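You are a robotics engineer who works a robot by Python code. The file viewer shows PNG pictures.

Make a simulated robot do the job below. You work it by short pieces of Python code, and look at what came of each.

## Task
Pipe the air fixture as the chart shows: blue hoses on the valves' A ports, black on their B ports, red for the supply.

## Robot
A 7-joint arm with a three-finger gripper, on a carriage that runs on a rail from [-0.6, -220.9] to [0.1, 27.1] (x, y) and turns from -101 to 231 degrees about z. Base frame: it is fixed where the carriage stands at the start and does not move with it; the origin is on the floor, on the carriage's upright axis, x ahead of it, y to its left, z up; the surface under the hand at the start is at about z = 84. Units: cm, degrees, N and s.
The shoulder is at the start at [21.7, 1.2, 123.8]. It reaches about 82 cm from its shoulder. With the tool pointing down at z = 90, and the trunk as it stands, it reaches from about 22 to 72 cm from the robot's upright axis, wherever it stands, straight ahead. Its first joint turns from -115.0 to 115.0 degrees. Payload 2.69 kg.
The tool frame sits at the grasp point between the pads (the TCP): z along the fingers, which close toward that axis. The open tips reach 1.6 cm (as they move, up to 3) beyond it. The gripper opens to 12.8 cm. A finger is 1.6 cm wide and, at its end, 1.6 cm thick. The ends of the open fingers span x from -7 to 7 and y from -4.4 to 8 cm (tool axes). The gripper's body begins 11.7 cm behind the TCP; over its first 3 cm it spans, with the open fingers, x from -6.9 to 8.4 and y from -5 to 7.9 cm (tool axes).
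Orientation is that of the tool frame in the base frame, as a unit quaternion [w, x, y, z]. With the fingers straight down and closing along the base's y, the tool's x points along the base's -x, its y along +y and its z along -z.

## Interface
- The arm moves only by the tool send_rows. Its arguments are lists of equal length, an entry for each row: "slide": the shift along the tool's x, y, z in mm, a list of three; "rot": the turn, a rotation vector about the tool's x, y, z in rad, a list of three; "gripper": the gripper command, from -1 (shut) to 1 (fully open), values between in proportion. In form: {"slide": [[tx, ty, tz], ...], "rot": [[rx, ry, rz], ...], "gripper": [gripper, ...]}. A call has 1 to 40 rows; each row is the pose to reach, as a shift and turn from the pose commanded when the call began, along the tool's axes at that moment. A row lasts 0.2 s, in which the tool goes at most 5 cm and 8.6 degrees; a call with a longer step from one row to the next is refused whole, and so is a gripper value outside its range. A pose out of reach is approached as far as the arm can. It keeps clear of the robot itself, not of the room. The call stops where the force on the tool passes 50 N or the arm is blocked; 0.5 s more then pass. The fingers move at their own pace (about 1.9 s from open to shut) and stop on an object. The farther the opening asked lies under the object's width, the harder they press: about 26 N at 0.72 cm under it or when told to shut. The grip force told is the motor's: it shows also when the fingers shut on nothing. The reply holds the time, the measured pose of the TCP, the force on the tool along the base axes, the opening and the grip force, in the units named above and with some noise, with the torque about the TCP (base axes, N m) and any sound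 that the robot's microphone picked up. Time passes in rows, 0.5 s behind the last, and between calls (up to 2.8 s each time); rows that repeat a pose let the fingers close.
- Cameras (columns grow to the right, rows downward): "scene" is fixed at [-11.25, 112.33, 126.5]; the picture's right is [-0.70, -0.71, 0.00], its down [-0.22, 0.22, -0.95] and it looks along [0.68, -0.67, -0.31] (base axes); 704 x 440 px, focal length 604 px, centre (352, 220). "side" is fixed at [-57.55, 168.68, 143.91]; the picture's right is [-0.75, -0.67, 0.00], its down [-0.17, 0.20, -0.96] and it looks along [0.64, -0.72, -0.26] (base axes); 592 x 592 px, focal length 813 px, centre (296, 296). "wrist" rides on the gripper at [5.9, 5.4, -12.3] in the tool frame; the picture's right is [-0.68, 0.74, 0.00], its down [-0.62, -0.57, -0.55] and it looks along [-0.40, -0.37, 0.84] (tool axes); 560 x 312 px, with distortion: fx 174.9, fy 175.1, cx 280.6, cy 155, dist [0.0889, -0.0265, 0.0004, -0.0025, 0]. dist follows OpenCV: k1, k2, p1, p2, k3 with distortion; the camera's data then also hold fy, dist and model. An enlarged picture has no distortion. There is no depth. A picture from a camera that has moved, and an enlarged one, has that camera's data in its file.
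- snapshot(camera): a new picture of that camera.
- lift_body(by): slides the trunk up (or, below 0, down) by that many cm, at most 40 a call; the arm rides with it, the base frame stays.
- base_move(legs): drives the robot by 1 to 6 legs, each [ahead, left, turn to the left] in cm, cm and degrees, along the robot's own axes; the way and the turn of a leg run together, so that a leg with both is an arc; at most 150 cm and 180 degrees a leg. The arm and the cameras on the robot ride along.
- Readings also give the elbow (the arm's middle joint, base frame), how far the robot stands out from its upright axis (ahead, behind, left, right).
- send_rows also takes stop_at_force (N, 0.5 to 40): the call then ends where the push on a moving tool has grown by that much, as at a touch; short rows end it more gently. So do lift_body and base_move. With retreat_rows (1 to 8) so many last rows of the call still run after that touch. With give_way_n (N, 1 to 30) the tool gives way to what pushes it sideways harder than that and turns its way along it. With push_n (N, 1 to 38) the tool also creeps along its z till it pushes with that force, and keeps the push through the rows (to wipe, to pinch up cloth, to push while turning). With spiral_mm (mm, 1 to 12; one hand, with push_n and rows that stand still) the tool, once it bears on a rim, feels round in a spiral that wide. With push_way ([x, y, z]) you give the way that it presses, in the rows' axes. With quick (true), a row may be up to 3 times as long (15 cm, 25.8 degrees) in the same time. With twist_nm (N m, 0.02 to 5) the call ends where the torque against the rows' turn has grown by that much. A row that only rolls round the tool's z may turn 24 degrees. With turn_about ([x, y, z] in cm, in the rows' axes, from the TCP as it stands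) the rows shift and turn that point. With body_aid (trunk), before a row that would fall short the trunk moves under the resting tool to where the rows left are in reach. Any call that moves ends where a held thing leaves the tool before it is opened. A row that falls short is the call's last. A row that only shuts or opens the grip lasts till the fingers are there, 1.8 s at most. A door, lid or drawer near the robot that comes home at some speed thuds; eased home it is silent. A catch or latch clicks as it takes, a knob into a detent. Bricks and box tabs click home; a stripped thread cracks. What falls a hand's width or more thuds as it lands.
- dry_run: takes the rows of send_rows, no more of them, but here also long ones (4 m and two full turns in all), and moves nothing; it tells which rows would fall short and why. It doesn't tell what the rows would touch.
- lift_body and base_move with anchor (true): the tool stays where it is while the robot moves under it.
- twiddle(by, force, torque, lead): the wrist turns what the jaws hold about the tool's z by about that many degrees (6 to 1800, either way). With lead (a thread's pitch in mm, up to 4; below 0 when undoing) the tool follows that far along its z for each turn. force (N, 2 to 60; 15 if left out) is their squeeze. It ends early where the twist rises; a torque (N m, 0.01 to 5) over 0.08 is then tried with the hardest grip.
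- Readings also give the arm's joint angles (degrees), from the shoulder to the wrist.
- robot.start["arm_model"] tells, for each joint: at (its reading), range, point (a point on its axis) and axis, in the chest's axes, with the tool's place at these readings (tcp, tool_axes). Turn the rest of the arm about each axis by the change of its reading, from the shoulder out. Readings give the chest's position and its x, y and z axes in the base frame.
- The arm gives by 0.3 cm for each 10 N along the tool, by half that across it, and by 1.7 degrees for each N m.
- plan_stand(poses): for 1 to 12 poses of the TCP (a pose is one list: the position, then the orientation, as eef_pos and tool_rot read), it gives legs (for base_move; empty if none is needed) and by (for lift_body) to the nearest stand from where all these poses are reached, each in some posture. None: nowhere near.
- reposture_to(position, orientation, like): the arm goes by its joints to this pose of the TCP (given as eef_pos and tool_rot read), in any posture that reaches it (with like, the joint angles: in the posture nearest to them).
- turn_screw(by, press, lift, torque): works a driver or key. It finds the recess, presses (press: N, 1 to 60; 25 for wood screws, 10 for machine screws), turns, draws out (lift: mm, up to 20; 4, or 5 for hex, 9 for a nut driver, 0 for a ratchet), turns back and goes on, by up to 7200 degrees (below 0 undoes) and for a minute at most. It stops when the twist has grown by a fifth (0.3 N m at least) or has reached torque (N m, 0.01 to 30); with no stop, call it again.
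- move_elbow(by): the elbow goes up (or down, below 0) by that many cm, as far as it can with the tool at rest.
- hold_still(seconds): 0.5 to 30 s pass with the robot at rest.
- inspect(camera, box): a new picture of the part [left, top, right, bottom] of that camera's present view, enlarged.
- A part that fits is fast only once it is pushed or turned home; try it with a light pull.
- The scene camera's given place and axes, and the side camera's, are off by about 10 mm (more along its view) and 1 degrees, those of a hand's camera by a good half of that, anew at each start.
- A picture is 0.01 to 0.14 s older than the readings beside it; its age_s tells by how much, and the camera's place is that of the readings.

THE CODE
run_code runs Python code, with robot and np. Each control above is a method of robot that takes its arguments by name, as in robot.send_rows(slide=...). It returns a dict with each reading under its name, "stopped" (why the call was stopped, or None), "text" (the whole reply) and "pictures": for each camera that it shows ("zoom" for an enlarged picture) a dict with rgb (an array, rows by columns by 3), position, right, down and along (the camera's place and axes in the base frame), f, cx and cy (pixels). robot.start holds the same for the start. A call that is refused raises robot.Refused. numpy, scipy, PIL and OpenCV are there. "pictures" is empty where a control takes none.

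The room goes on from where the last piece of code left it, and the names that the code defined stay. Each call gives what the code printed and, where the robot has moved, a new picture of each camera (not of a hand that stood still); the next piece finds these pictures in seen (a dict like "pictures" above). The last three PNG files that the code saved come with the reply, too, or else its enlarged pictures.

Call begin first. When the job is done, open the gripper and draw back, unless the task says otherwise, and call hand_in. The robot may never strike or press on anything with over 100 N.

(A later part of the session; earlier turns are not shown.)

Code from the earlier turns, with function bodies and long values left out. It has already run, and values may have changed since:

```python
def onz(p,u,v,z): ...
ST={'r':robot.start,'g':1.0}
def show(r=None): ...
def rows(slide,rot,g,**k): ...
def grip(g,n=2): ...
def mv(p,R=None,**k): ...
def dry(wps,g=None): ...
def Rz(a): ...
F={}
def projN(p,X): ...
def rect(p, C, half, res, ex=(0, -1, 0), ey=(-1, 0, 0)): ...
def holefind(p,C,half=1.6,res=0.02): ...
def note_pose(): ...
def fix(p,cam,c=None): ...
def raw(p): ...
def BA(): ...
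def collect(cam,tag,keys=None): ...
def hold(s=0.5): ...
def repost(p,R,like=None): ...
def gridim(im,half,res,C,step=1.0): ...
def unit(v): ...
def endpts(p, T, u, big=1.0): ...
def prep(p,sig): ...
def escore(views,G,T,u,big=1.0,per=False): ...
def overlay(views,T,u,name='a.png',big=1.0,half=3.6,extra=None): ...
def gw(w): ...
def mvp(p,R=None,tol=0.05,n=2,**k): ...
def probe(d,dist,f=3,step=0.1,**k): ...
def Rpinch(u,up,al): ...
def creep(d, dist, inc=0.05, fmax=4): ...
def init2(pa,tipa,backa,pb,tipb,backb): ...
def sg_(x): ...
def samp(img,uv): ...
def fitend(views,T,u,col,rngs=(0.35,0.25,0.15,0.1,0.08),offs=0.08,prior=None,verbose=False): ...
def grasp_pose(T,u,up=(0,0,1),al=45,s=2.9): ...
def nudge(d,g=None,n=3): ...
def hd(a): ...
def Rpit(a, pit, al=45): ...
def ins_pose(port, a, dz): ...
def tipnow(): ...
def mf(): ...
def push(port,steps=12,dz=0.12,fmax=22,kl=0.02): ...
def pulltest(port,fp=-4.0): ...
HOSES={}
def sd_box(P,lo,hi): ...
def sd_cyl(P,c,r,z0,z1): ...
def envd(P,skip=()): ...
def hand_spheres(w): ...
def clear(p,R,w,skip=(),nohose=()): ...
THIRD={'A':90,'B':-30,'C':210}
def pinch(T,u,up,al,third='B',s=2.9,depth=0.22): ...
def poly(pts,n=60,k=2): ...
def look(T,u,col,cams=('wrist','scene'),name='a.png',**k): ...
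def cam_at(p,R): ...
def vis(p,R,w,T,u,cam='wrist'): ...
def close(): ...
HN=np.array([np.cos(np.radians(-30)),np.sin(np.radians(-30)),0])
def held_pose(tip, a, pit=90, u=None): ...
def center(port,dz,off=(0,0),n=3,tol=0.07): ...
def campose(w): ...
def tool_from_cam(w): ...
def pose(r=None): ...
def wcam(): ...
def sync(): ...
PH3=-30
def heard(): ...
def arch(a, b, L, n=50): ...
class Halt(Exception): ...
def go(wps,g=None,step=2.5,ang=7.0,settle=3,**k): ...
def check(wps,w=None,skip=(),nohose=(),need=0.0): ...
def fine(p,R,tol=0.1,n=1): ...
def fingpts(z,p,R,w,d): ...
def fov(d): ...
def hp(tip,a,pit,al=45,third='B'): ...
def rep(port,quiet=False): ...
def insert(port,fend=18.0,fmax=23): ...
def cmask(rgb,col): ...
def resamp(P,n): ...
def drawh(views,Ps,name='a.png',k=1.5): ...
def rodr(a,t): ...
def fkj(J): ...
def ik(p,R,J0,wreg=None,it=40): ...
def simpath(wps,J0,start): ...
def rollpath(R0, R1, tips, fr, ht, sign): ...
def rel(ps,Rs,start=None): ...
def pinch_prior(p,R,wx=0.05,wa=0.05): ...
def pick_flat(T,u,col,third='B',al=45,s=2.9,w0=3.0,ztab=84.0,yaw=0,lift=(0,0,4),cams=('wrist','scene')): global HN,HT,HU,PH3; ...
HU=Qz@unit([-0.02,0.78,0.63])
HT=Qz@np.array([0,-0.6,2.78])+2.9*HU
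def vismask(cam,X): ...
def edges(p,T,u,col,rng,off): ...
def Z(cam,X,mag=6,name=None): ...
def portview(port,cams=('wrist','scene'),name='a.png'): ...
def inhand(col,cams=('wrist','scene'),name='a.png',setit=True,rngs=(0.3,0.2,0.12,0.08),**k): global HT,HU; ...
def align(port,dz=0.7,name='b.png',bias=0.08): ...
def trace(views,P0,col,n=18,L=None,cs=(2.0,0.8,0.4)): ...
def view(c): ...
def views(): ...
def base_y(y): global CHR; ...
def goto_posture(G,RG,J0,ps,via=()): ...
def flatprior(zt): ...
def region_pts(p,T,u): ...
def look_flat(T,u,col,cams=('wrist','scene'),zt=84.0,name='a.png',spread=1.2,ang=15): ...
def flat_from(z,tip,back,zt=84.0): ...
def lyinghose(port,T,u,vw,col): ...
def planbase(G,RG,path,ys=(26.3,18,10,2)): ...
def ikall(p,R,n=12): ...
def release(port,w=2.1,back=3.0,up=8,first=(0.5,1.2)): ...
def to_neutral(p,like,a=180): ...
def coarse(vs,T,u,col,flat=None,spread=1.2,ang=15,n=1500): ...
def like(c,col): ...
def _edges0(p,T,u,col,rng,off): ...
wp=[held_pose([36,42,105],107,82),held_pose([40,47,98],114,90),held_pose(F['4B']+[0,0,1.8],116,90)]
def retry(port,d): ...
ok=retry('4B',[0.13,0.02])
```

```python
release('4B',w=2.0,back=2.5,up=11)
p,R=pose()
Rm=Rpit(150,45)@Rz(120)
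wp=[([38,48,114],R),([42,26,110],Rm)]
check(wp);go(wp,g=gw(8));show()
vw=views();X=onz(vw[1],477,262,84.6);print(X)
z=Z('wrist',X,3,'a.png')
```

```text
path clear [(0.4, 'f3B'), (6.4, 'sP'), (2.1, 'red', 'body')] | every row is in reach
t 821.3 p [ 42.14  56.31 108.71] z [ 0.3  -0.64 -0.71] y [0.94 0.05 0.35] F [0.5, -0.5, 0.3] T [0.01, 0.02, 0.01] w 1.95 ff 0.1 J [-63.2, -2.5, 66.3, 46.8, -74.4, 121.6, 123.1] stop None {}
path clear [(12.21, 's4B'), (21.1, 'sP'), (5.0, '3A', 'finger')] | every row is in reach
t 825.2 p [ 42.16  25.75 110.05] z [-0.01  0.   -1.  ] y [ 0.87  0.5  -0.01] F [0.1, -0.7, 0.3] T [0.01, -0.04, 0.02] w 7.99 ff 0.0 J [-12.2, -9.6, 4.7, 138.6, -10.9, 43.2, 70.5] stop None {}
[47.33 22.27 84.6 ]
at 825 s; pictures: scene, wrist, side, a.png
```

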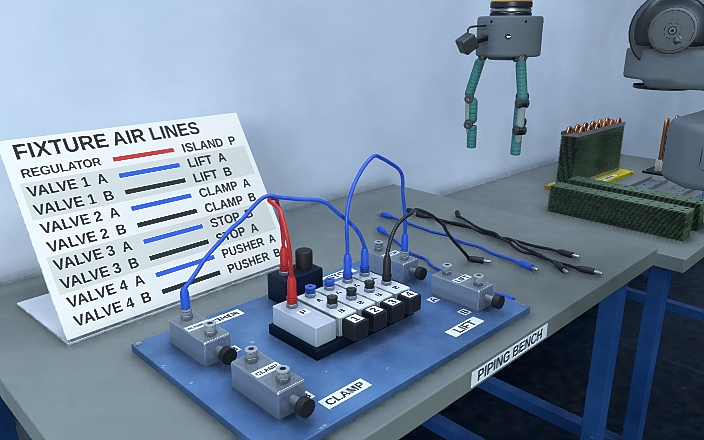

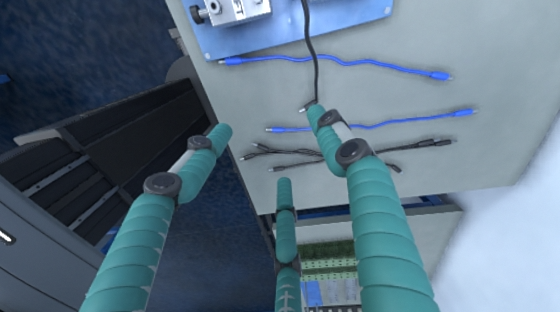

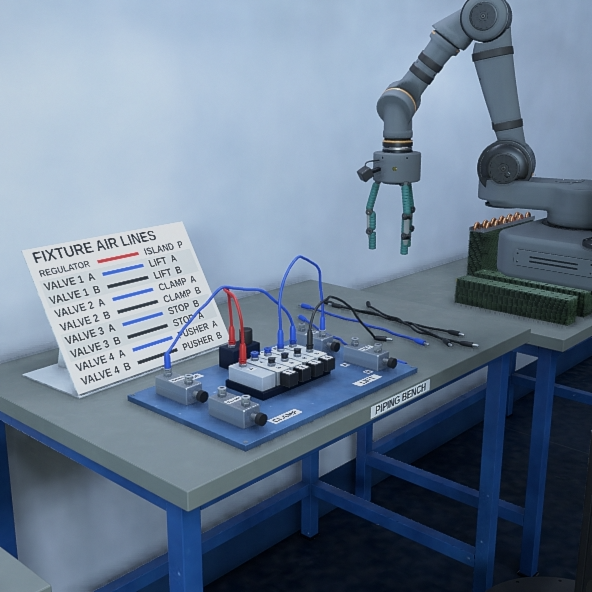

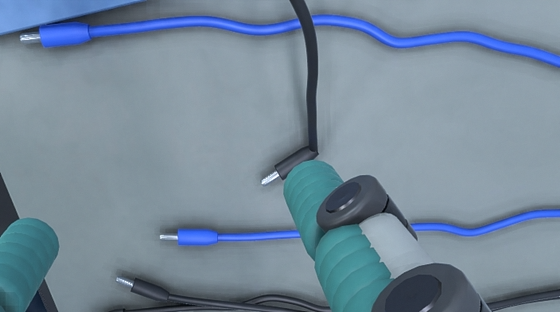

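```python
T,u=flat_from(z,(262,183),(316,150))
grip(gw(11),1)
T,u,vs=look_flat(T,u,'black',spread=0.3,ang=5,name='b.png')
vw=views()
HOSES['4B']=lyinghose('4B',T,u,vw,'black');print(HOSES['4B'][::8]);drawh([vw[1],vw[0]],[HOSES['4B'][::3]],'c.png',1.2)
for al in(45,50):
    for yaw in(0,-5,5):
        uo=Rz(yaw)@unit([u[0],u[1],0]);To=T-2.95*u+2.95*uo;G,RG=pinch(To,uo,[0,0,1],al,'B',2.95);print(al,yaw,clear(G+[0,0,0.6],RG,3.0),clear(G,RG,1.6))
    for a in (160,170,180): print('  at PUSHB',a,clear(*hp(F['PUSHB']-[0,0,1.45],a,90,al),2.1))
```

```text
len 4.31
coarse 0.73
tip [45.62 20.28 84.55] u [-0.91 -0.42 -0.02] {'inl': [51, 52], 'off': [[0.06, -0.02]]}
[[44.66 50.42 94.25]
 [45.74 47.93 97.33]
 [46.37 44.23 98.96]
 [46.94 40.19 98.63]
 [47.35 36.52 96.82]
 [47.79 33.13 94.51]
 [48.61 30.1  91.84]
 [48.97 27.14 89.  ]
 [49.24 24.   86.34]]
45 0 ((0.33, 'table'), (6.2, 'sSTOPB'), (-0.8, '4B', 'finger')) ((-0.02, 'table'), (5.8, 'sSTOPB'), (-0.8, '4B', 'finger'))
45 -5 ((0.33, 'table'), (6.8, 'sSTOPB'), (-0.9, '4B', 'finger')) ((-0.02, 'table'), (6.4, 'sSTOPB'), (-0.7, '4B', 'finger'))
45 5 ((0.33, 'table'), (5.8, 'sSTOPB'), (-1.0, '4B', 'finger')) ((-0.02, 'table'), (5.4, 'sSTOPB'), (-0.8, '4B', 'finger'))
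  at PUSHB 160 ((0.38, 'fPUSHB'), (8.7, 'fCLAMPB'), (4.7, '4A', 'finger'))
  at PUSHB 170 ((0.38, 'fPUSHB'), (8.2, 'fCLAMPB'), (5.0, '4A', 'finger'))
  at PUSHB 180 ((0.38, 'fPUSHB'), (8.1, 'fCLAMPB'), (5.2, '4A', 'finger'))
50 0 ((0.39, 'table'), (6.9, 'sSTOPB'), (-0.8, '4B', 'finger')) ((0.01, 'table'), (6.5, 'sSTOPB'), (-0.6, '4B', 'finger'))
50 -5 ((0.39, 'table'), (7.3, 'sSTOPB'), (-0.8, '4B', 'finger')) ((0.01, 'table'), (6.9, 'sSTOPB'), (-0.6, '4B', 'finger'))
50 5 ((0.39, 'table'), (6.7, 'sSTOPB'), (-0.9, '4B', 'finger')) ((0.01, 'table'), (6.2, 'sSTOPB'), (-0.7, '4B', 'finger'))
  at PUSHB 160 ((0.25, 'fPUSHB'), (7.5, 'fCLAMPB'), (4.8, '4A', 'finger'))
  at PUSHB 170 ((0.25, 'fPUSHB'), (7.0, 'fCLAMPB'), (5.1, '4A', 'finger'))
  at PUSHB 180 ((0.25, 'fPUSHB'), (6.8, 'fCLAMPB'), (5.2, '4A', 'finger'))
at 826 s; pictures: scene, wrist, side, b.png, c.png
```

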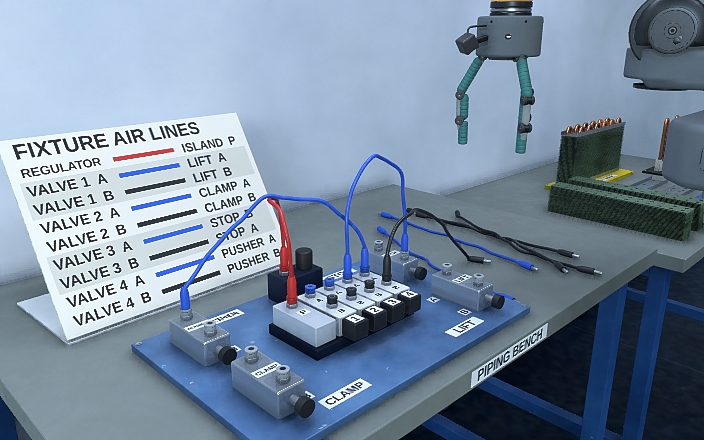

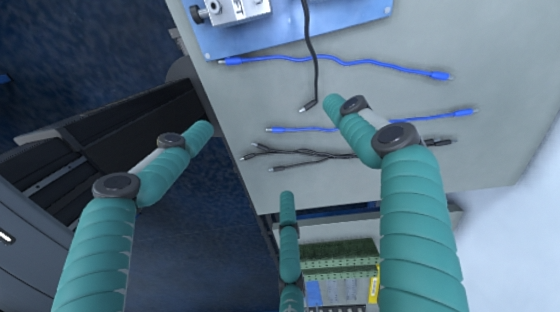

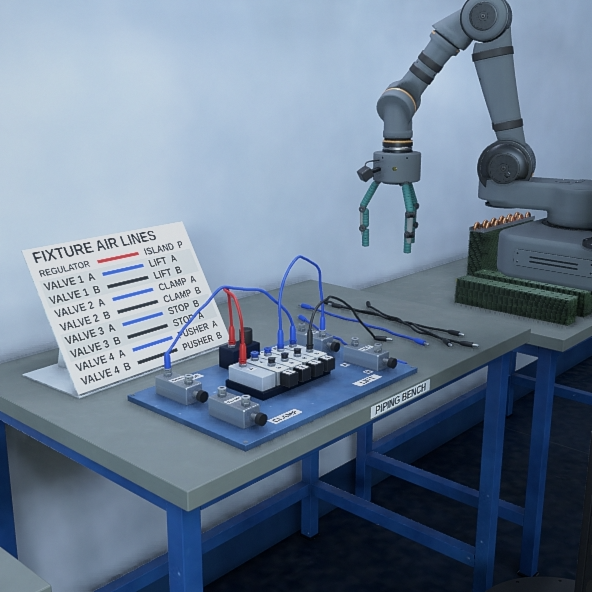

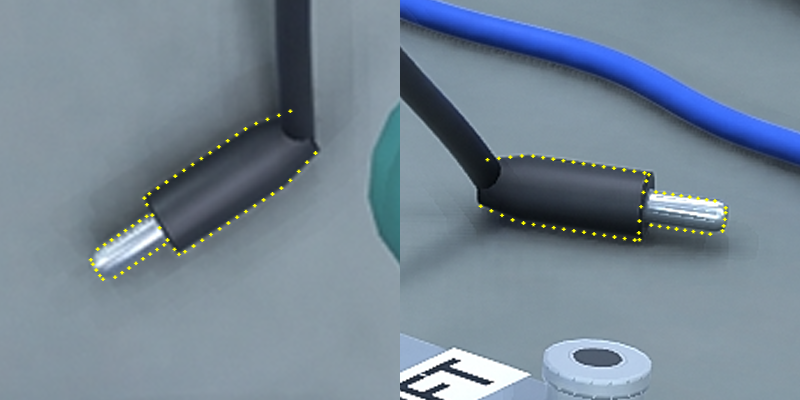

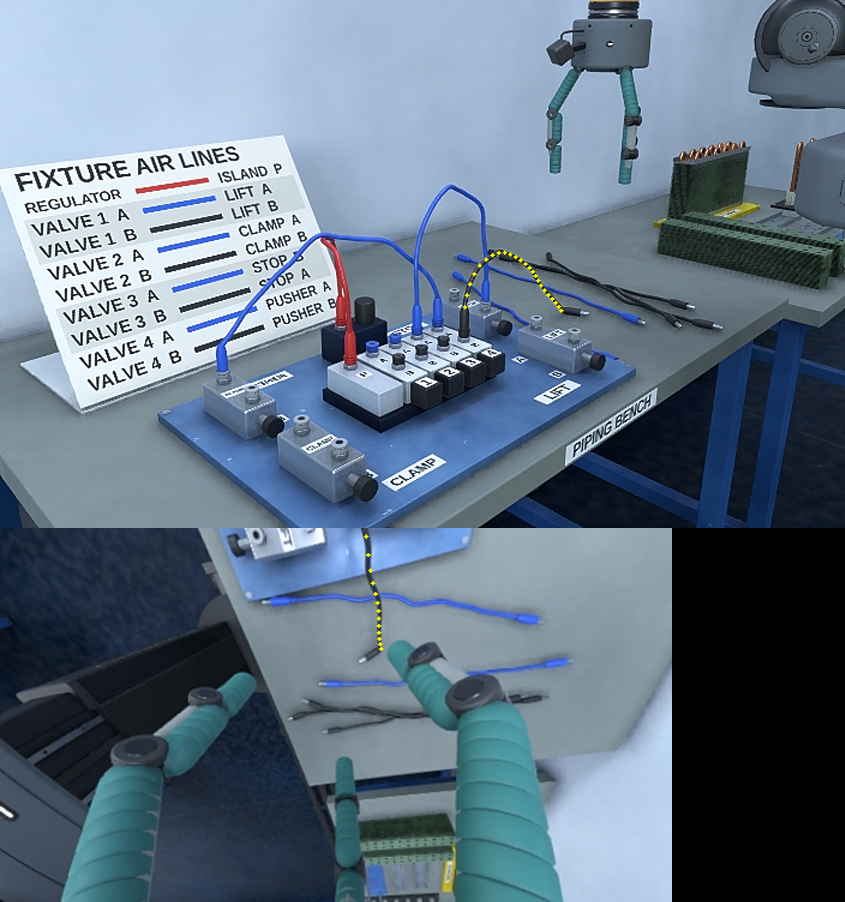

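```python
al=48;G,RG=pinch(T,unit([u[0],u[1],0]),[0,0,1],al,'B',2.9)
path=[hp([44,24,94],203,0,al),hp([41,32,104],195,35,al),hp([39,45,108],185,60,al),hp([40,60,108],175,80,al),hp([46,73,101],172,90,al),hp(F['PUSHB']+[-0.5,0,3],172,90,al),hp(F['PUSHB']-[0,0,1.4],172,90,al)]
opts=planbase(G,RG,path,(26.3,20,14))
```

```text
26.3 [-10.   9.  84.  62. -42.  88.  -9.] (0.02, 1, array([-95.,  37.,  76.,  69., -92.,  51., 148.]))
26.3 [ 32. -46.  95.  35. -44. 112. -15.] (0.01, 2, array([-15., -68.,  93.,  28., -76.,  83., 120.]))
26.3 [-34.  41.  91.  43. -51. 101. -23.] (0.02, 1, array([-95.,  37.,  76.,  69., -92.,  51., 148.]))
20 [-15.   8.  85.  58. -39.  92.  -8.] (0.01, 6, array([-82.,  17.,  86.,  45., -79.,  63., 129.]))
20 [-39.  39.  93.  39. -50. 106. -22.] (0.01, 2, array([-85.,  20.,  87.,  43., -79.,  63., 127.]))
20 [ 10. -25.  88.  52. -36.  98.  -6.] (0.01, 29, array([-45., -32.,  92.,  31., -76.,  78., 121.]))
at 826 s; pictures: none, as the robot has not moved
```

```python
def pick_flat(T,u,col,third='B',al=45,s=2.9,w0=3.0,ztab=84.0,yaw=0,lift=(0,0,4),cams=('wrist','scene'),via=((0,0,2.5),)):
    global HT,HU,HN,PH3
    PH3=THIRD[third];HN=np.array([np.cos(np.radians(PH3)),np.sin(np.radians(PH3)),0])
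    for it in range(4):
        uh=unit([u[0],u[1],0]);C=T-s*u;C[2]=ztab+0.6;T=C+s*uh;uo=Rz(yaw)@uh
        G,RG=pinch(C+s*uo,uo,[0,0,1],al,third,s)
        sync();go([(G+np.array(v),RG) for v in (via if it==0 else ())]+[(G+[0,0,0.65],RG)],g=gw(w0),step=0.6,stop_at_force=5);hold(0.5)
        T2,u2,vs=look_flat(T,uh,col,('wrist',),zt=ztab,name='b.png',spread=0.45,ang=9)
        p,R=pose();Q=R@Rz(PH3-90);dC=T2-s*u2-C;c=Q.T@(T2-s*u2-p);yw=np.degrees((Q.T@u2)[0]);print('lateral',round(c[0],2),'yaw',round(yw,1),'along',round(dC@uh,2))
        if abs(c[0])<0.35 and abs(yw+yaw)<7 and abs(dC@uh)<0.35: break
        if np.linalg.norm(dC)>1.0 or abs(yw)>22 or it==3: raise Halt('end moved')
        T,u=T2,u2
    nudge(Q[:,0]*c[0]*0.8+uh*(dC@uh)*(abs(dC@uh)>0.15),g=gw(1.9),n=3);grip(gw(1.9),1)
    probe([0,0,-1],1.1,2.5,0.06);nudge([0,0,-0.06]);print('touch',sync()[0]-G,mf())
    rows([[0,0,0]]*3,[[0,0,0]]*3,[-1]*3);show()
    p,R=sync();HT=R.T@(T2-p);HU=R.T@u2
    Qz=Rz(PH3-90);HT=HT-Qz[:,0]*(Qz[:,0]@(HT-s*HU))
    if ST['r']['width']<1.2: raise Halt('missed')
    mv(p+np.array(lift),R,step=0.7)
    return inhand(col,cams)
go([([50,12,112],Rpit(190,45)@Rz(120))],g=gw(3));base_y(23)
wp=[(G+[4,-2,12],RG),(G+[0,0,6],RG)]
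print(dry(wp+[(G,RG)]+path)['text']);check(wp,3.0);go(wp);show()
pick_flat(T,u,'black',al=48,lift=(-0.5,1,5));
```

```text
base [-0.21, 23.23, 0.4] None
every row is in reach
path clear [(5.71, 'table'), (11.0, 'sSTOPB'), (2.6, '4B', 'finger')] | every row is in reach
t 833.0 p [49.45 22.2  93.08] z [-0.61 -0.28 -0.75] y [-0.02  0.94 -0.33] F [0.6, 0.5, -0.4] T [0.03, -0.02, 0.0] w 2.96 ff 0.1 J [1.5, -10.4, 74.5, 68.9, -38.0, 92.7, -7.3] stop None {}
coarse 0.54
tip [45.34 18.78 84.61] u [-0.85 -0.53  0.  ] {'inl': [34], 'off': []}
lateral 0.75 yaw 7.6 along 0.9
Traceback (most recent call last):
  File "code106", line 25, in <module>
    pick_flat(T,u,'black',al=48,lift=(-0.5,1,5));
    ~~~~~~~~~^^^^^^^^^^^^^^^^^^^^^^^^^^^^^^^^^^^
  File "code106", line 12, in pick_flat
    if np.linalg.norm(dC)>1.0 or abs(yw)>22 or it==3: raise Halt('end moved')
                                                      ^^^^^^^^^^^^^^^^^^^^^^^
Halt: end moved
at 836 s; pictures: scene, wrist, side, b.png
```

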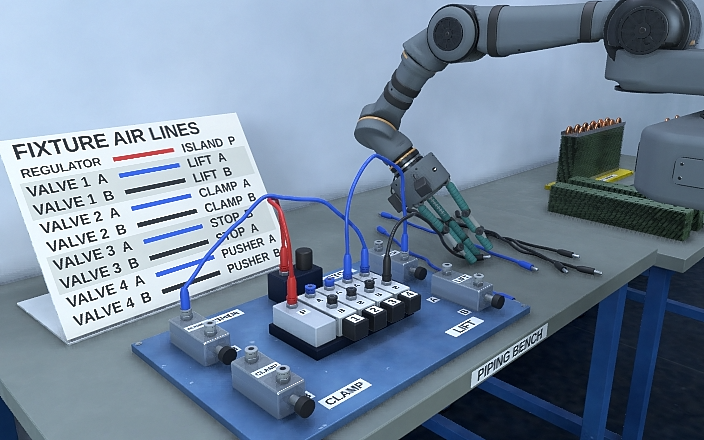

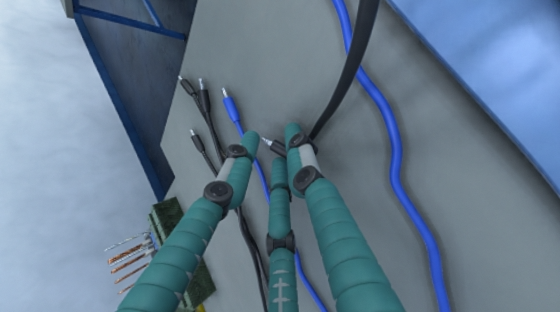

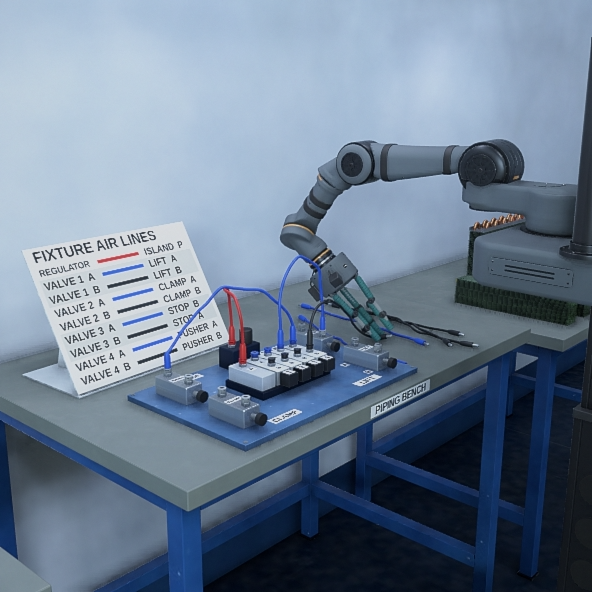

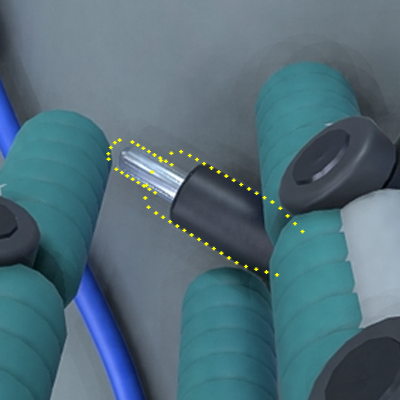

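```python
def fit_multi(vs,T,u,col,prior,ds=(-0.5,-0.25,0,0.25)):
    best=None
    for d in ds:
        t,uu,sc=fitend(vs,T+d*unit(u),u,col,prior=prior,rngs=(0.22,0.14,0.08))
        L=endpts(vs[0],t,uu)[2];k=0
        for v in vs:
            q,dd,wg,kk=edges(v,t,uu,col,0.07,np.zeros(2));k+=(wg*np.where(L>=3,2.5,1)).sum()
        if best is None or k>best[0]: best=(k,t,uu,sc)
    return best[1:]
def look_flat(T,u,col,cams=('wrist','scene'),zt=84.0,name='a.png',spread=1.2,ang=15):
    T=np.array(T,float);u=unit([u[0],u[1],0]);T[2]=zt+0.6
    vs=[Z(c,T-2.2*u,4 if c=='wrist' else 6) for c in cams]
    T,u=coarse(vs,T,u,col,zt,spread,ang)
    T,u,sc=fit_multi(vs,T,u,col,flatprior(zt),(-0.5,-0.25,0,0.25) if col=='black' else (0,));overlay(vs,T,u,name);print('tip',T,'u',u,sc);return T,u,vs
T,u,vs=look_flat([45.7,19.0,84.6],[-0.85,-0.53,0],'black',spread=0.3,ang=5)
p,R=pose();Q=R@Rz(PH3-90);print(Q.T@(T-2.9*u-p),Q.T@u)
```

```text
coarse 0.35
tip [45.86 19.18 84.69] u [-0.85 -0.52  0.02] {'inl': [39, 14], 'off': [[0.01, -0.06]]}
[ 0.64 -1.21  3.13] [0.12 0.75 0.66]
at 836 s; pictures: a.png
```

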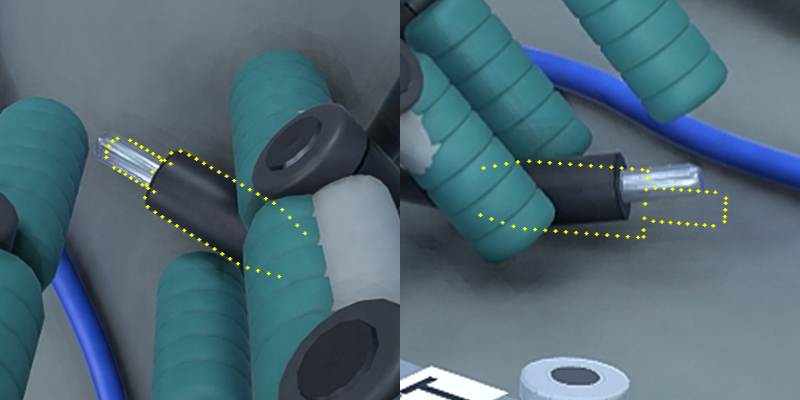

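```python
uvw=lambda v,x,y:projN(v,T-2.2*u)[0]+(np.array([x,y])-200)/(200/(3.6*v['f']/projN(v,T-2.2*u)[1]))
T1,u1=init2(vs[0],uvw(vs[0],103,143),uvw(vs[0],163,176),vs[1],uvw(vs[1],303,180),uvw(vs[1],225,186))
T1,u1,sc=fitend(vs,T1,u1,'black',rngs=(0.25,0.15,0.1,0.08));print(T1,u1,sc);overlay(vs,T1,u1)
print(Q.T@(T1-2.9*u1-p),Q.T@u1,T1-2.9*u1)
```

```text
init [45.97 19.76 85.42] [0.047, 0.047] [0.069, 0.069] len 1.36
[45.93 19.69 85.44] [-0.88 -0.42  0.23] {'inl': [40, 32], 'off': [[-0.08, 0.05]]}
[ 0.51 -1.28  2.87] [0.01 0.87 0.49] [48.49 20.9  84.79]
at 836 s; pictures: a.png
```

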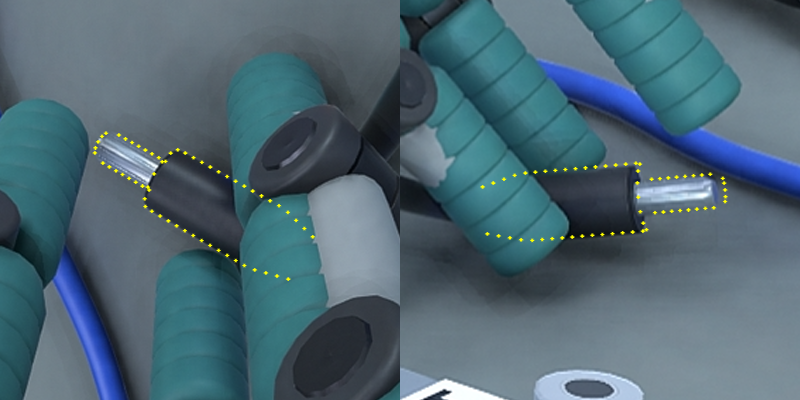

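```python
T,u=T1,u1
nudge(Q[:,0]*0.5,n=3);grip(gw(2.0),2);hold(0.5)
def look3(T,u,col,cams=('wrist','scene'),name='a.png',spread=0.3,ang=8):
    vs=[Z(c,T-2.2*unit(u),4 if c=='wrist' else 6) for c in cams]
    cands=[(T,u)]+([coarse(vs,T,u,col,None,spread,ang)] if spread else [])
    best=None
    for t,uu in cands:
        t,uu,sc=fitend(vs,t,uu,col,rngs=(0.35,0.25,0.15,0.1,0.08))
        if best is None or sum(sc['inl'])>sum(best[2]['inl']): best=(t,uu,sc)
    T,u,sc=best;overlay(vs,T,u,name);p,R=pose();Q=R@Rz(PH3-90)
    print('tip',T,'u',u,sc,'pinch frame',Q.T@(T-2.9*u-p),Q.T@u);return T,u,vs
T,u,vs=look3(T,u,'black')
```

```text
coarse 0.34
tip [45.74 20.19 85.35] u [-0.96 -0.19  0.22] {'inl': [30, 31], 'off': [[0.0, -0.01]]} pinch frame [ 0.11 -1.25  2.94] [-0.23  0.85  0.47]
at 839 s; pictures: scene, wrist, side, a.png
```

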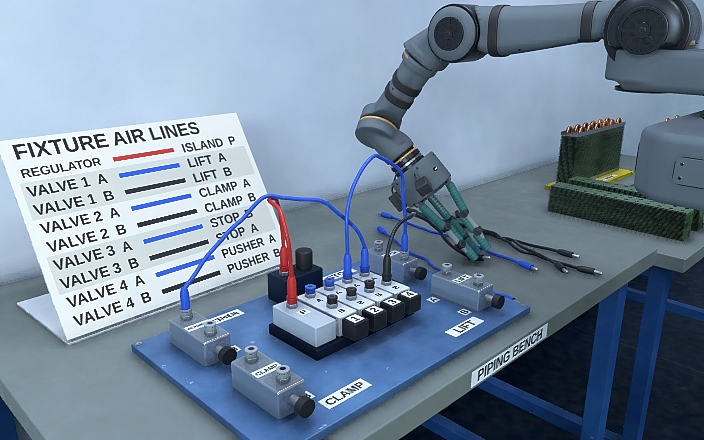

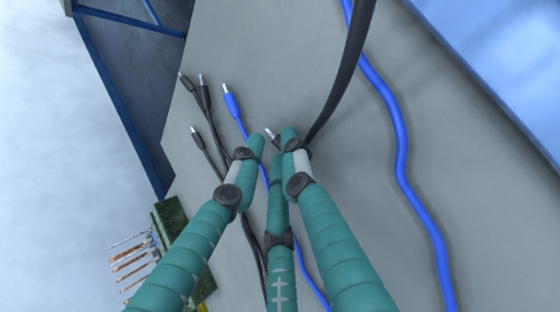

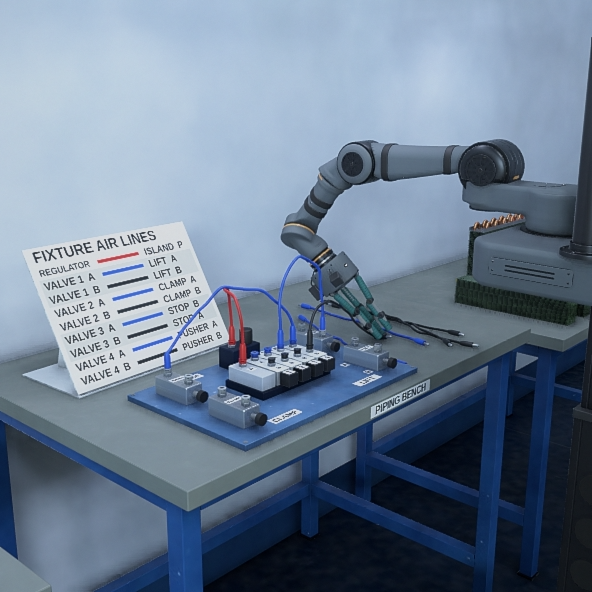

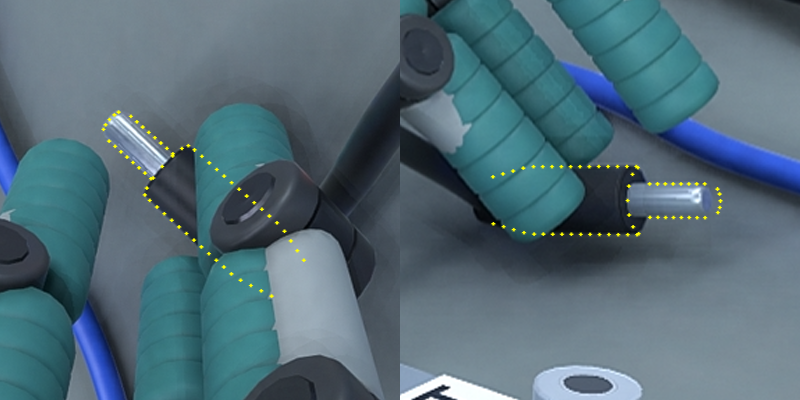

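```python
for a in(-104,-108,-112,-116):
    Te=F['4B']+34.7*hd(a);Te[2]=84.6
    print(a,Te,[clear(*pinch(Te,hd(a),[0,0,1],al_,'B'),1.6,nohose=('4B',))[1:] for al_ in(47,52)])
probe([0,0,-1],1.1,2.5,0.06);rows([[0,0,0]]*3,[[0,0,0]]*3,[-1]*3);show()
p,R=sync();HT=R.T@(T-p);HU=R.T@u
mv(p+[0,0,3],R,step=0.6);hold()
T,u=tipnow();T,u,vs=look3(T,u,'black');p,R=pose();HT=R.T@(T-p);HU=R.T@u
```

```text
-104 [36.26 16.75 84.6 ] [((3.0, 'LIFT'), (3.9, '3A', 'body')), ((4.5, 'LIFT'), (5.7, '3A', 'body'))]
-108 [33.93 17.42 84.6 ] [((2.6, 'fLIFTB'), (4.6, '3A', 'body')), ((3.9, 'fLIFTB'), (6.3, '3A', 'body'))]
-112 [31.66 18.25 84.6 ] [((2.0, 'fLIFTB'), (5.2, '3A', 'body')), ((3.4, 'fLIFTB'), (7.0, '3A', 'body'))]
-116 [29.45 19.23 84.6 ] [((1.6, 'fLIFTB'), (5.8, '3A', 'body')), ((3.0, 'fLIFTB'), (7.6, '3A', 'body'))]
t 842.7 p [49.44 21.5  87.31] z [-0.61 -0.28 -0.74] y [-0.02  0.94 -0.34] F [-0.1, 0.4, 0.1] T [0.03, -0.01, 0.03] w 1.65 ff 25.7 J [0.7, -8.6, 85.3, 59.5, -38.5, 91.2, -6.5] stop None {}
coarse 0.44
tip [45.81 19.76 88.33] u [-0.91 -0.36  0.21] {'inl': [21, 32], 'off': [[-0.05, 0.05]]} pinch frame [-0.01 -0.9   2.6 ] [-0.05  0.87  0.5 ]
at 845 s; pictures: scene, wrist, side, a.png
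```

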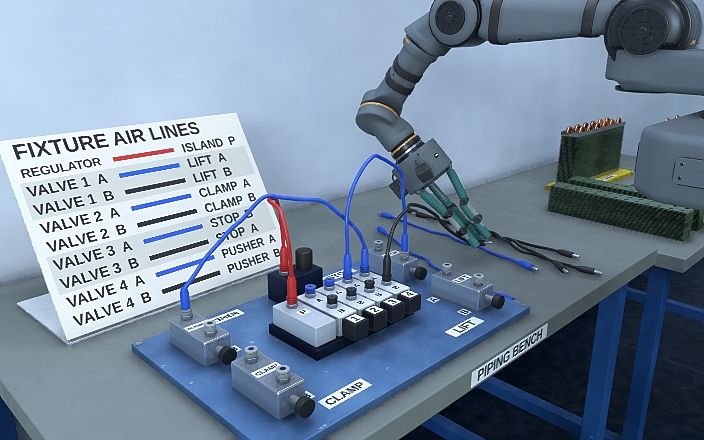

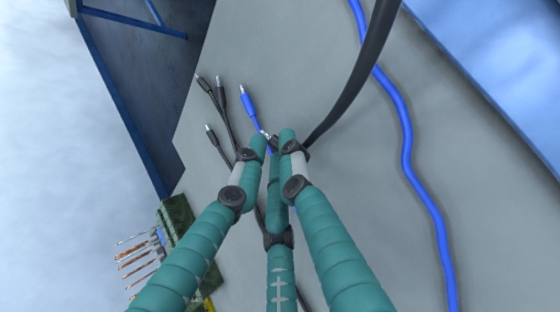

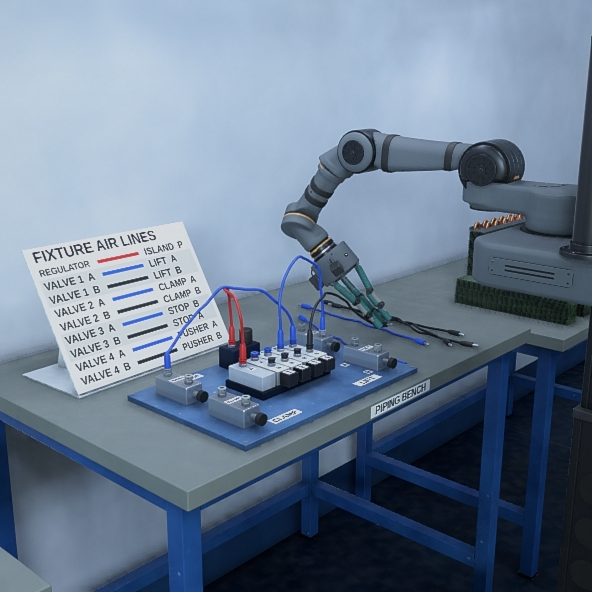

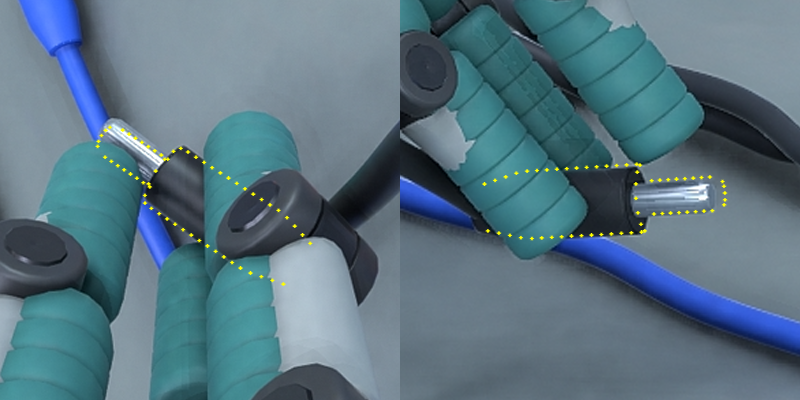

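```python
Te=F['4B']+34.5*hd(-112);Te[2]=84.6
wp=[held_pose([40,20,89.5],-135,0),held_pose(Te+[0,0,2.5],-112,0),held_pose(Te+[0,0,0.6],-112,0)]
check(wp,nohose=('4B',));go(wp,step=0.8,ang=4,stop_at_force=5);show()
probe([0,0,-1],1.1,2,0.06);nudge([0,0,0.15]);grip(gw(2.2),1);nudge([0,0,0.4]);grip(gw(3.0),1)
T,u=tipnow();T[2]=84.6
p,R=sync();mv(p+[0,0,1.2],R,step=0.5);hold(1)
T,u,vs=look3(T,unit([u[0],u[1],0]),'black',spread=0.7,ang=12)
```

```text
path clear [(0.52, 'table'), (5.8, 'fLIFTB'), (4.4, '3A', 'body')] | every row is in reach
t 853.3 p [32.93 21.82 87.94] z [-0.09 -0.5  -0.86] y [-0.65  0.68 -0.33] F [-0.3, 0.0, -0.1] T [-0.01, -0.01, 0.04] w 1.63 ff 26.0 J [23.4, -75.2, 64.5, 132.4, -58.4, 19.8, 62.8] stop None {}
coarse 0.42
tip [32.14 19.51 84.15] u [-0.31 -0.93 -0.22] {'inl': [5, 28], 'off': [[0.0, 0.0]]} pinch frame [-0.3  -2.44  3.54] [-0.01  0.74  0.68]
at 861 s; pictures: scene, wrist, side, a.png
```

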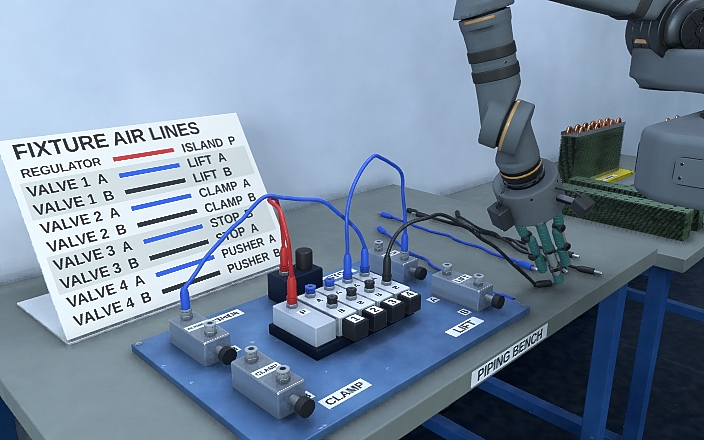

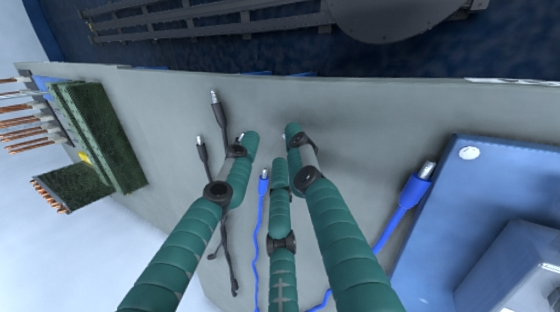

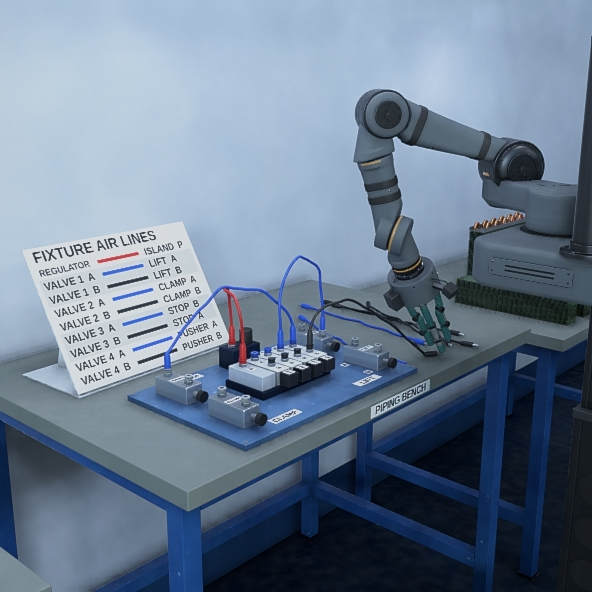

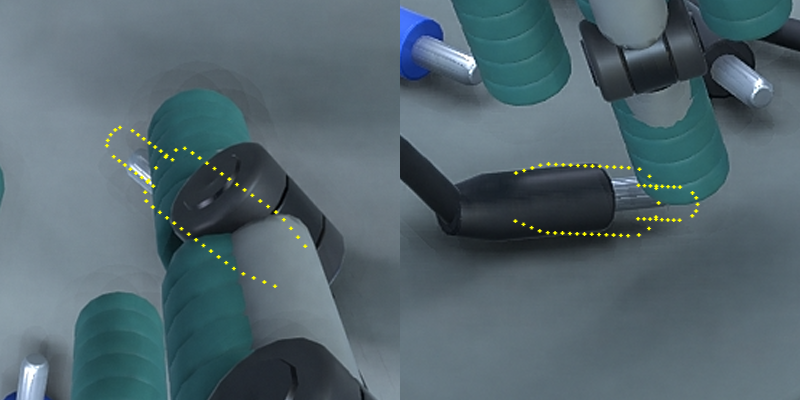

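```python
T=np.array([32.3,20.4,84.6]);u=hd(-112)
G,RG=pinch(T,u,[0,0,1],48,'B');p,R=sync();hov=G-3*u+[0,0,5.5]
wp=[(p+[0,0,3],R),(hov,RG)];check(wp,nohose=('4B',));go(wp,g=gw(4));hold(1);print(vis(*sync(),4,T,u))
T,u,vs=look_flat(T,u,'black',spread=0.7,ang=12)
vw=views();HOSES['4B']=lyinghose('4B',T,u,vw,'black');print(HOSES['4B'][::8])
for al in(45,48,51):
    G,RG=pinch(T,unit([u[0],u[1],0]),[0,0,1],al,'B',2.9);print(al,clear(G+[0,0,0.6],RG,3.0),clear(G,RG,1.6))
```

```text
path clear [(2.47, 'table'), (6.8, 'fLIFTB'), (4.9, '3A', 'body')] | every row is in reach
0.65
coarse 0.56
tip [32.24 20.08 84.58] u [-0.52 -0.86 -0.01] {'inl': [36, 57], 'off': [[-0.08, 0.01]]}
[[44.66 50.42 94.25]
 [44.79 47.81 97.48]
 [43.65 44.21 99.14]
 [42.08 40.37 99.15]
 [40.61 36.88 97.46]
 [39.27 33.96 94.81]
 [37.83 31.17 92.05]
 [36.52 28.46 89.16]
 [35.25 25.6  86.39]]
45 ((0.31, 'table'), (1.7, 'fLIFTA'), (-1.5, '4B', 'body')) ((-0.04, 'table'), (1.3, 'fLIFTA'), (-1.3, '4B', 'body'))
48 ((0.34, 'table'), (2.6, 'fLIFTA'), (-1.0, '4B', 'body')) ((-0.02, 'table'), (2.1, 'fLIFTA'), (-1.2, '4B', 'body'))
51 ((0.38, 'table'), (3.5, 'fLIFTA'), (-1.1, '4B', 'body')) ((0.0, 'table'), (3.0, 'fLIFTA'), (-0.7, '4B', 'body'))
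at 864 s; pictures: scene, wrist, side, a.png
```

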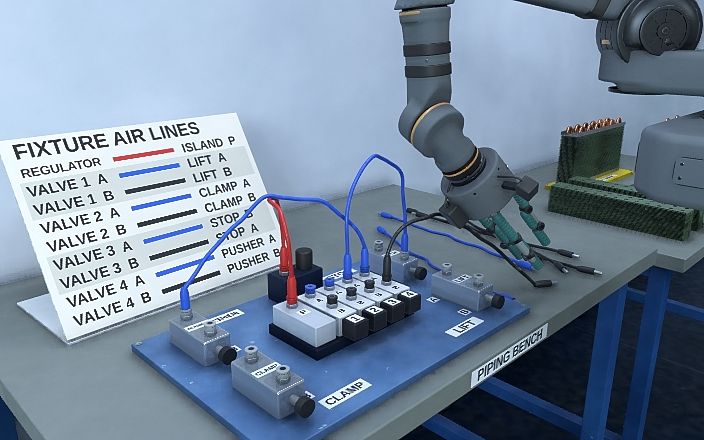

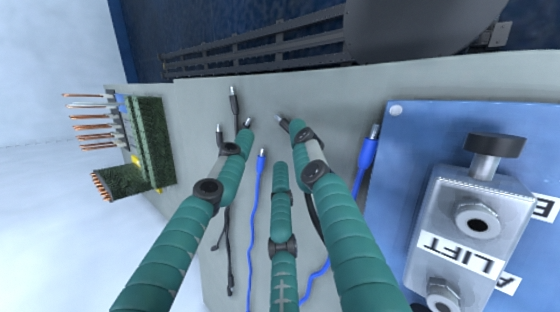

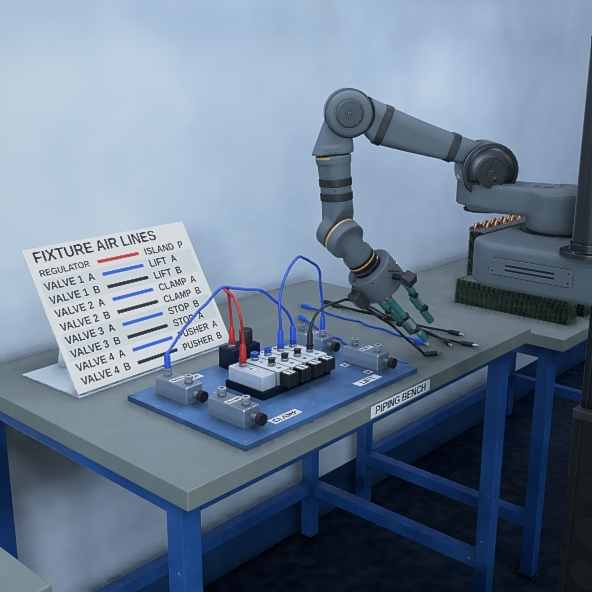

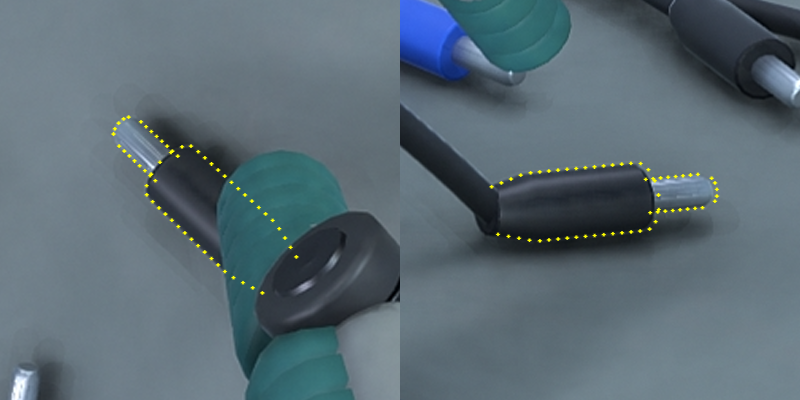

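```python
def scan(T,u,als=(48,51,54),yaws=(-6,-3,0,3,6)):
    for al in als:
        out=[]
        for yaw in yaws:
            uo=Rz(yaw)@unit([u[0],u[1],0]);G,RG=pinch(T-2.9*u+2.9*uo,uo,[0,0,1],al,'B');a=clear(G+[0,0,0.6],RG,3.0);b=clear(G,RG,1.6)
            out.append((yaw,min(a[2],b[2])[::2],b[1][0]))
        print(al,out)
scan(T,u)
al=53;G,RG=pinch(T,unit([u[0],u[1],0]),[0,0,1],al,'B',2.95)
path=[hp([33,23,93],236,0,al),hp([37,33,104],215,25,al),hp([39,45,109],195,55,al),hp([40,60,108],178,80,al),hp([46,73,101],172,90,al),hp(F['PUSHB']+[-0.5,0,3],172,90,al),hp(F['PUSHB']-[0,0,1.4],172,90,al)]
print(dry([(G,RG)]+path)['text'],ST['r']['joint angles']);print(clear(*path[-1],2.1))
```

```text
48 [(-6, (-1.2, 'body'), 2.2), (-3, (-1.8, 'body'), 2.1), (0, (-1.2, 'body'), 2.1), (3, (-1.3, 'body'), 2.3), (6, (-1.7, 'body'), 2.0)]
51 [(-6, (-0.8, 'body'), 3.1), (-3, (-0.9, 'body'), 3.0), (0, (-1.1, 'body'), 3.0), (3, (-1.1, 'body'), 3.2), (6, (-1.3, 'body'), 2.7)]
54 [(-6, (-0.9, 'body'), 3.9), (-3, (-1.5, 'body'), 3.9), (0, (-1.9, 'body'), 3.9), (3, (-1.1, 'body'), 3.8), (6, (-0.5, 'body'), 3.5)]
every row is in reach [-8.5, -33.8, 61.6, 124.2, -39.3, 43.3, 22.4]
((0.17, 'fPUSHB'), (6.1, 'fCLAMPB'), (5.1, '4A', 'finger'))
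at 864 s; pictures: scene, wrist, side
```

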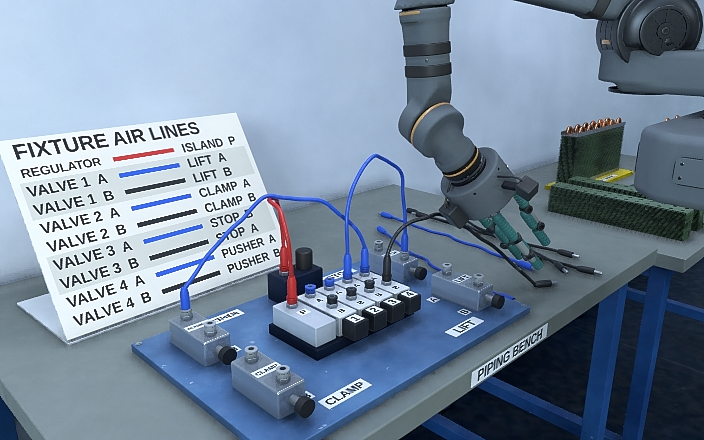

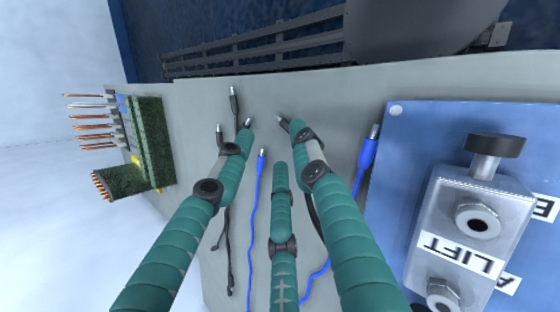

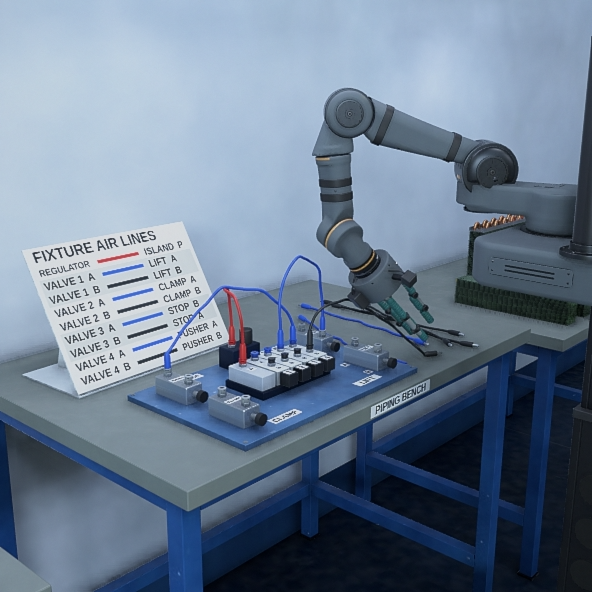

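```python
al=50;G,RG=pinch(T,unit([u[0],u[1],0]),[0,0,1],al,'B',2.9)
sync();go([(G+[0,0,3],RG),(G+[0,0,0.65],RG)],g=gw(3.0),step=0.5,stop_at_force=5);hold(1)
T,u,vs=look3(T,u,'black',spread=0.8,ang=10)
```

```text
t 867.2 p [34.38 23.55 88.39] z [-0.33 -0.55 -0.76] y [-0.55  0.77 -0.33] F [0.8, -0.5, -0.1] T [-0.02, 0.01, -0.04] w 3.0 ff 0.2 J [-1.3, -34.3, 68.7, 122.8, -40.1, 34.6, 30.7] stop stopped in row 15: the force on the tool changed by as much as was asked; the commanded pose now lies on the row's line, as far along as the tool got {}
Traceback (most recent call last):
  File "code114", line 3, in <module>
    sync();go([(G+[0,0,3],RG),(G+[0,0,0.65],RG)],g=gw(3.0),step=0.5,stop_at_force=5);hold(1)
           ~~^^^^^^^^^^^^^^^^^^^^^^^^^^^^^^^^^^^^^^^^^^^^^^^^^^^^^^^^^^^^^^^^^^^^^^^
  File "code54", line 14, in go
    if r['stopped']: show();raise Halt(r['stopped'])
                            ^^^^^^^^^^^^^^^^^^^^^^^^
Halt: stopped in row 15: the force on the tool changed by as much as was asked; the commanded pose now lies on the row's line, as far along as the tool got
at 867 s; pictures: scene, wrist, side
```

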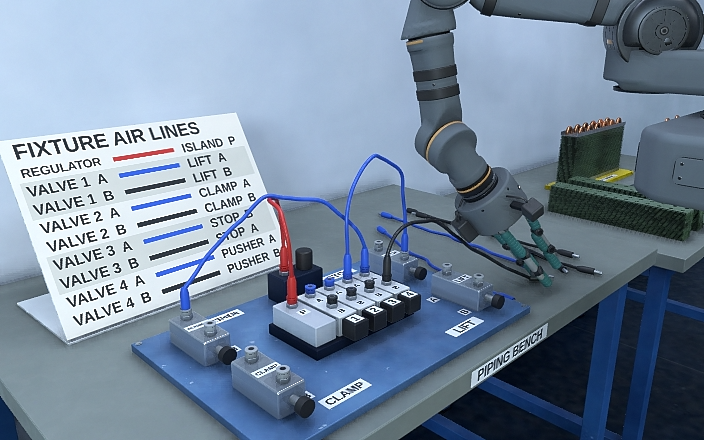

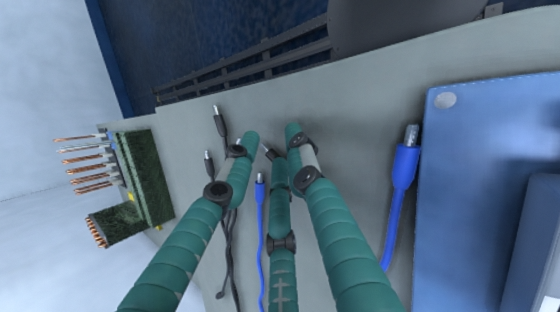

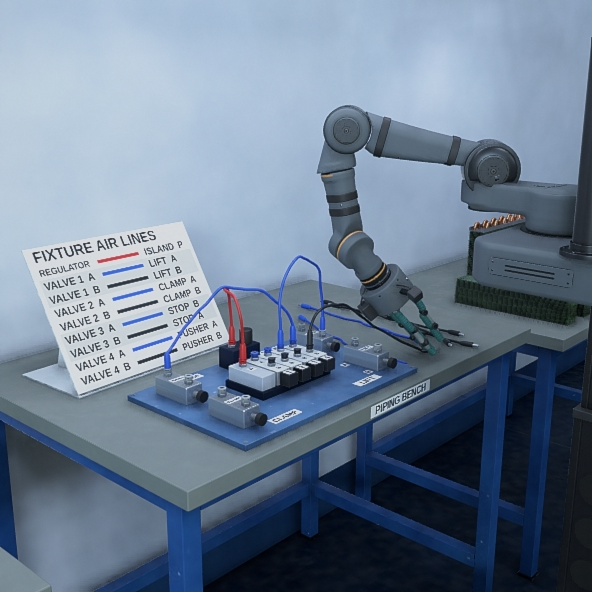

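```python
nudge([0,0,0.5]);hold(1)
T0,u0=T.copy(),u.copy()
T,u,vs=look3(T+[1.3,-0.6,0],u,'black',spread=1.0,ang=10)
```

```text
coarse 0.38
tip [34.01 19.19 84.42] u [-0.42 -0.9  -0.08] {'inl': [19, 23], 'off': [[0.0, 0.0]]} pinch frame [ 1.72 -2.04  4.02] [0.1  0.71 0.7 ]
at 869 s; pictures: scene, wrist, side, a.png
```

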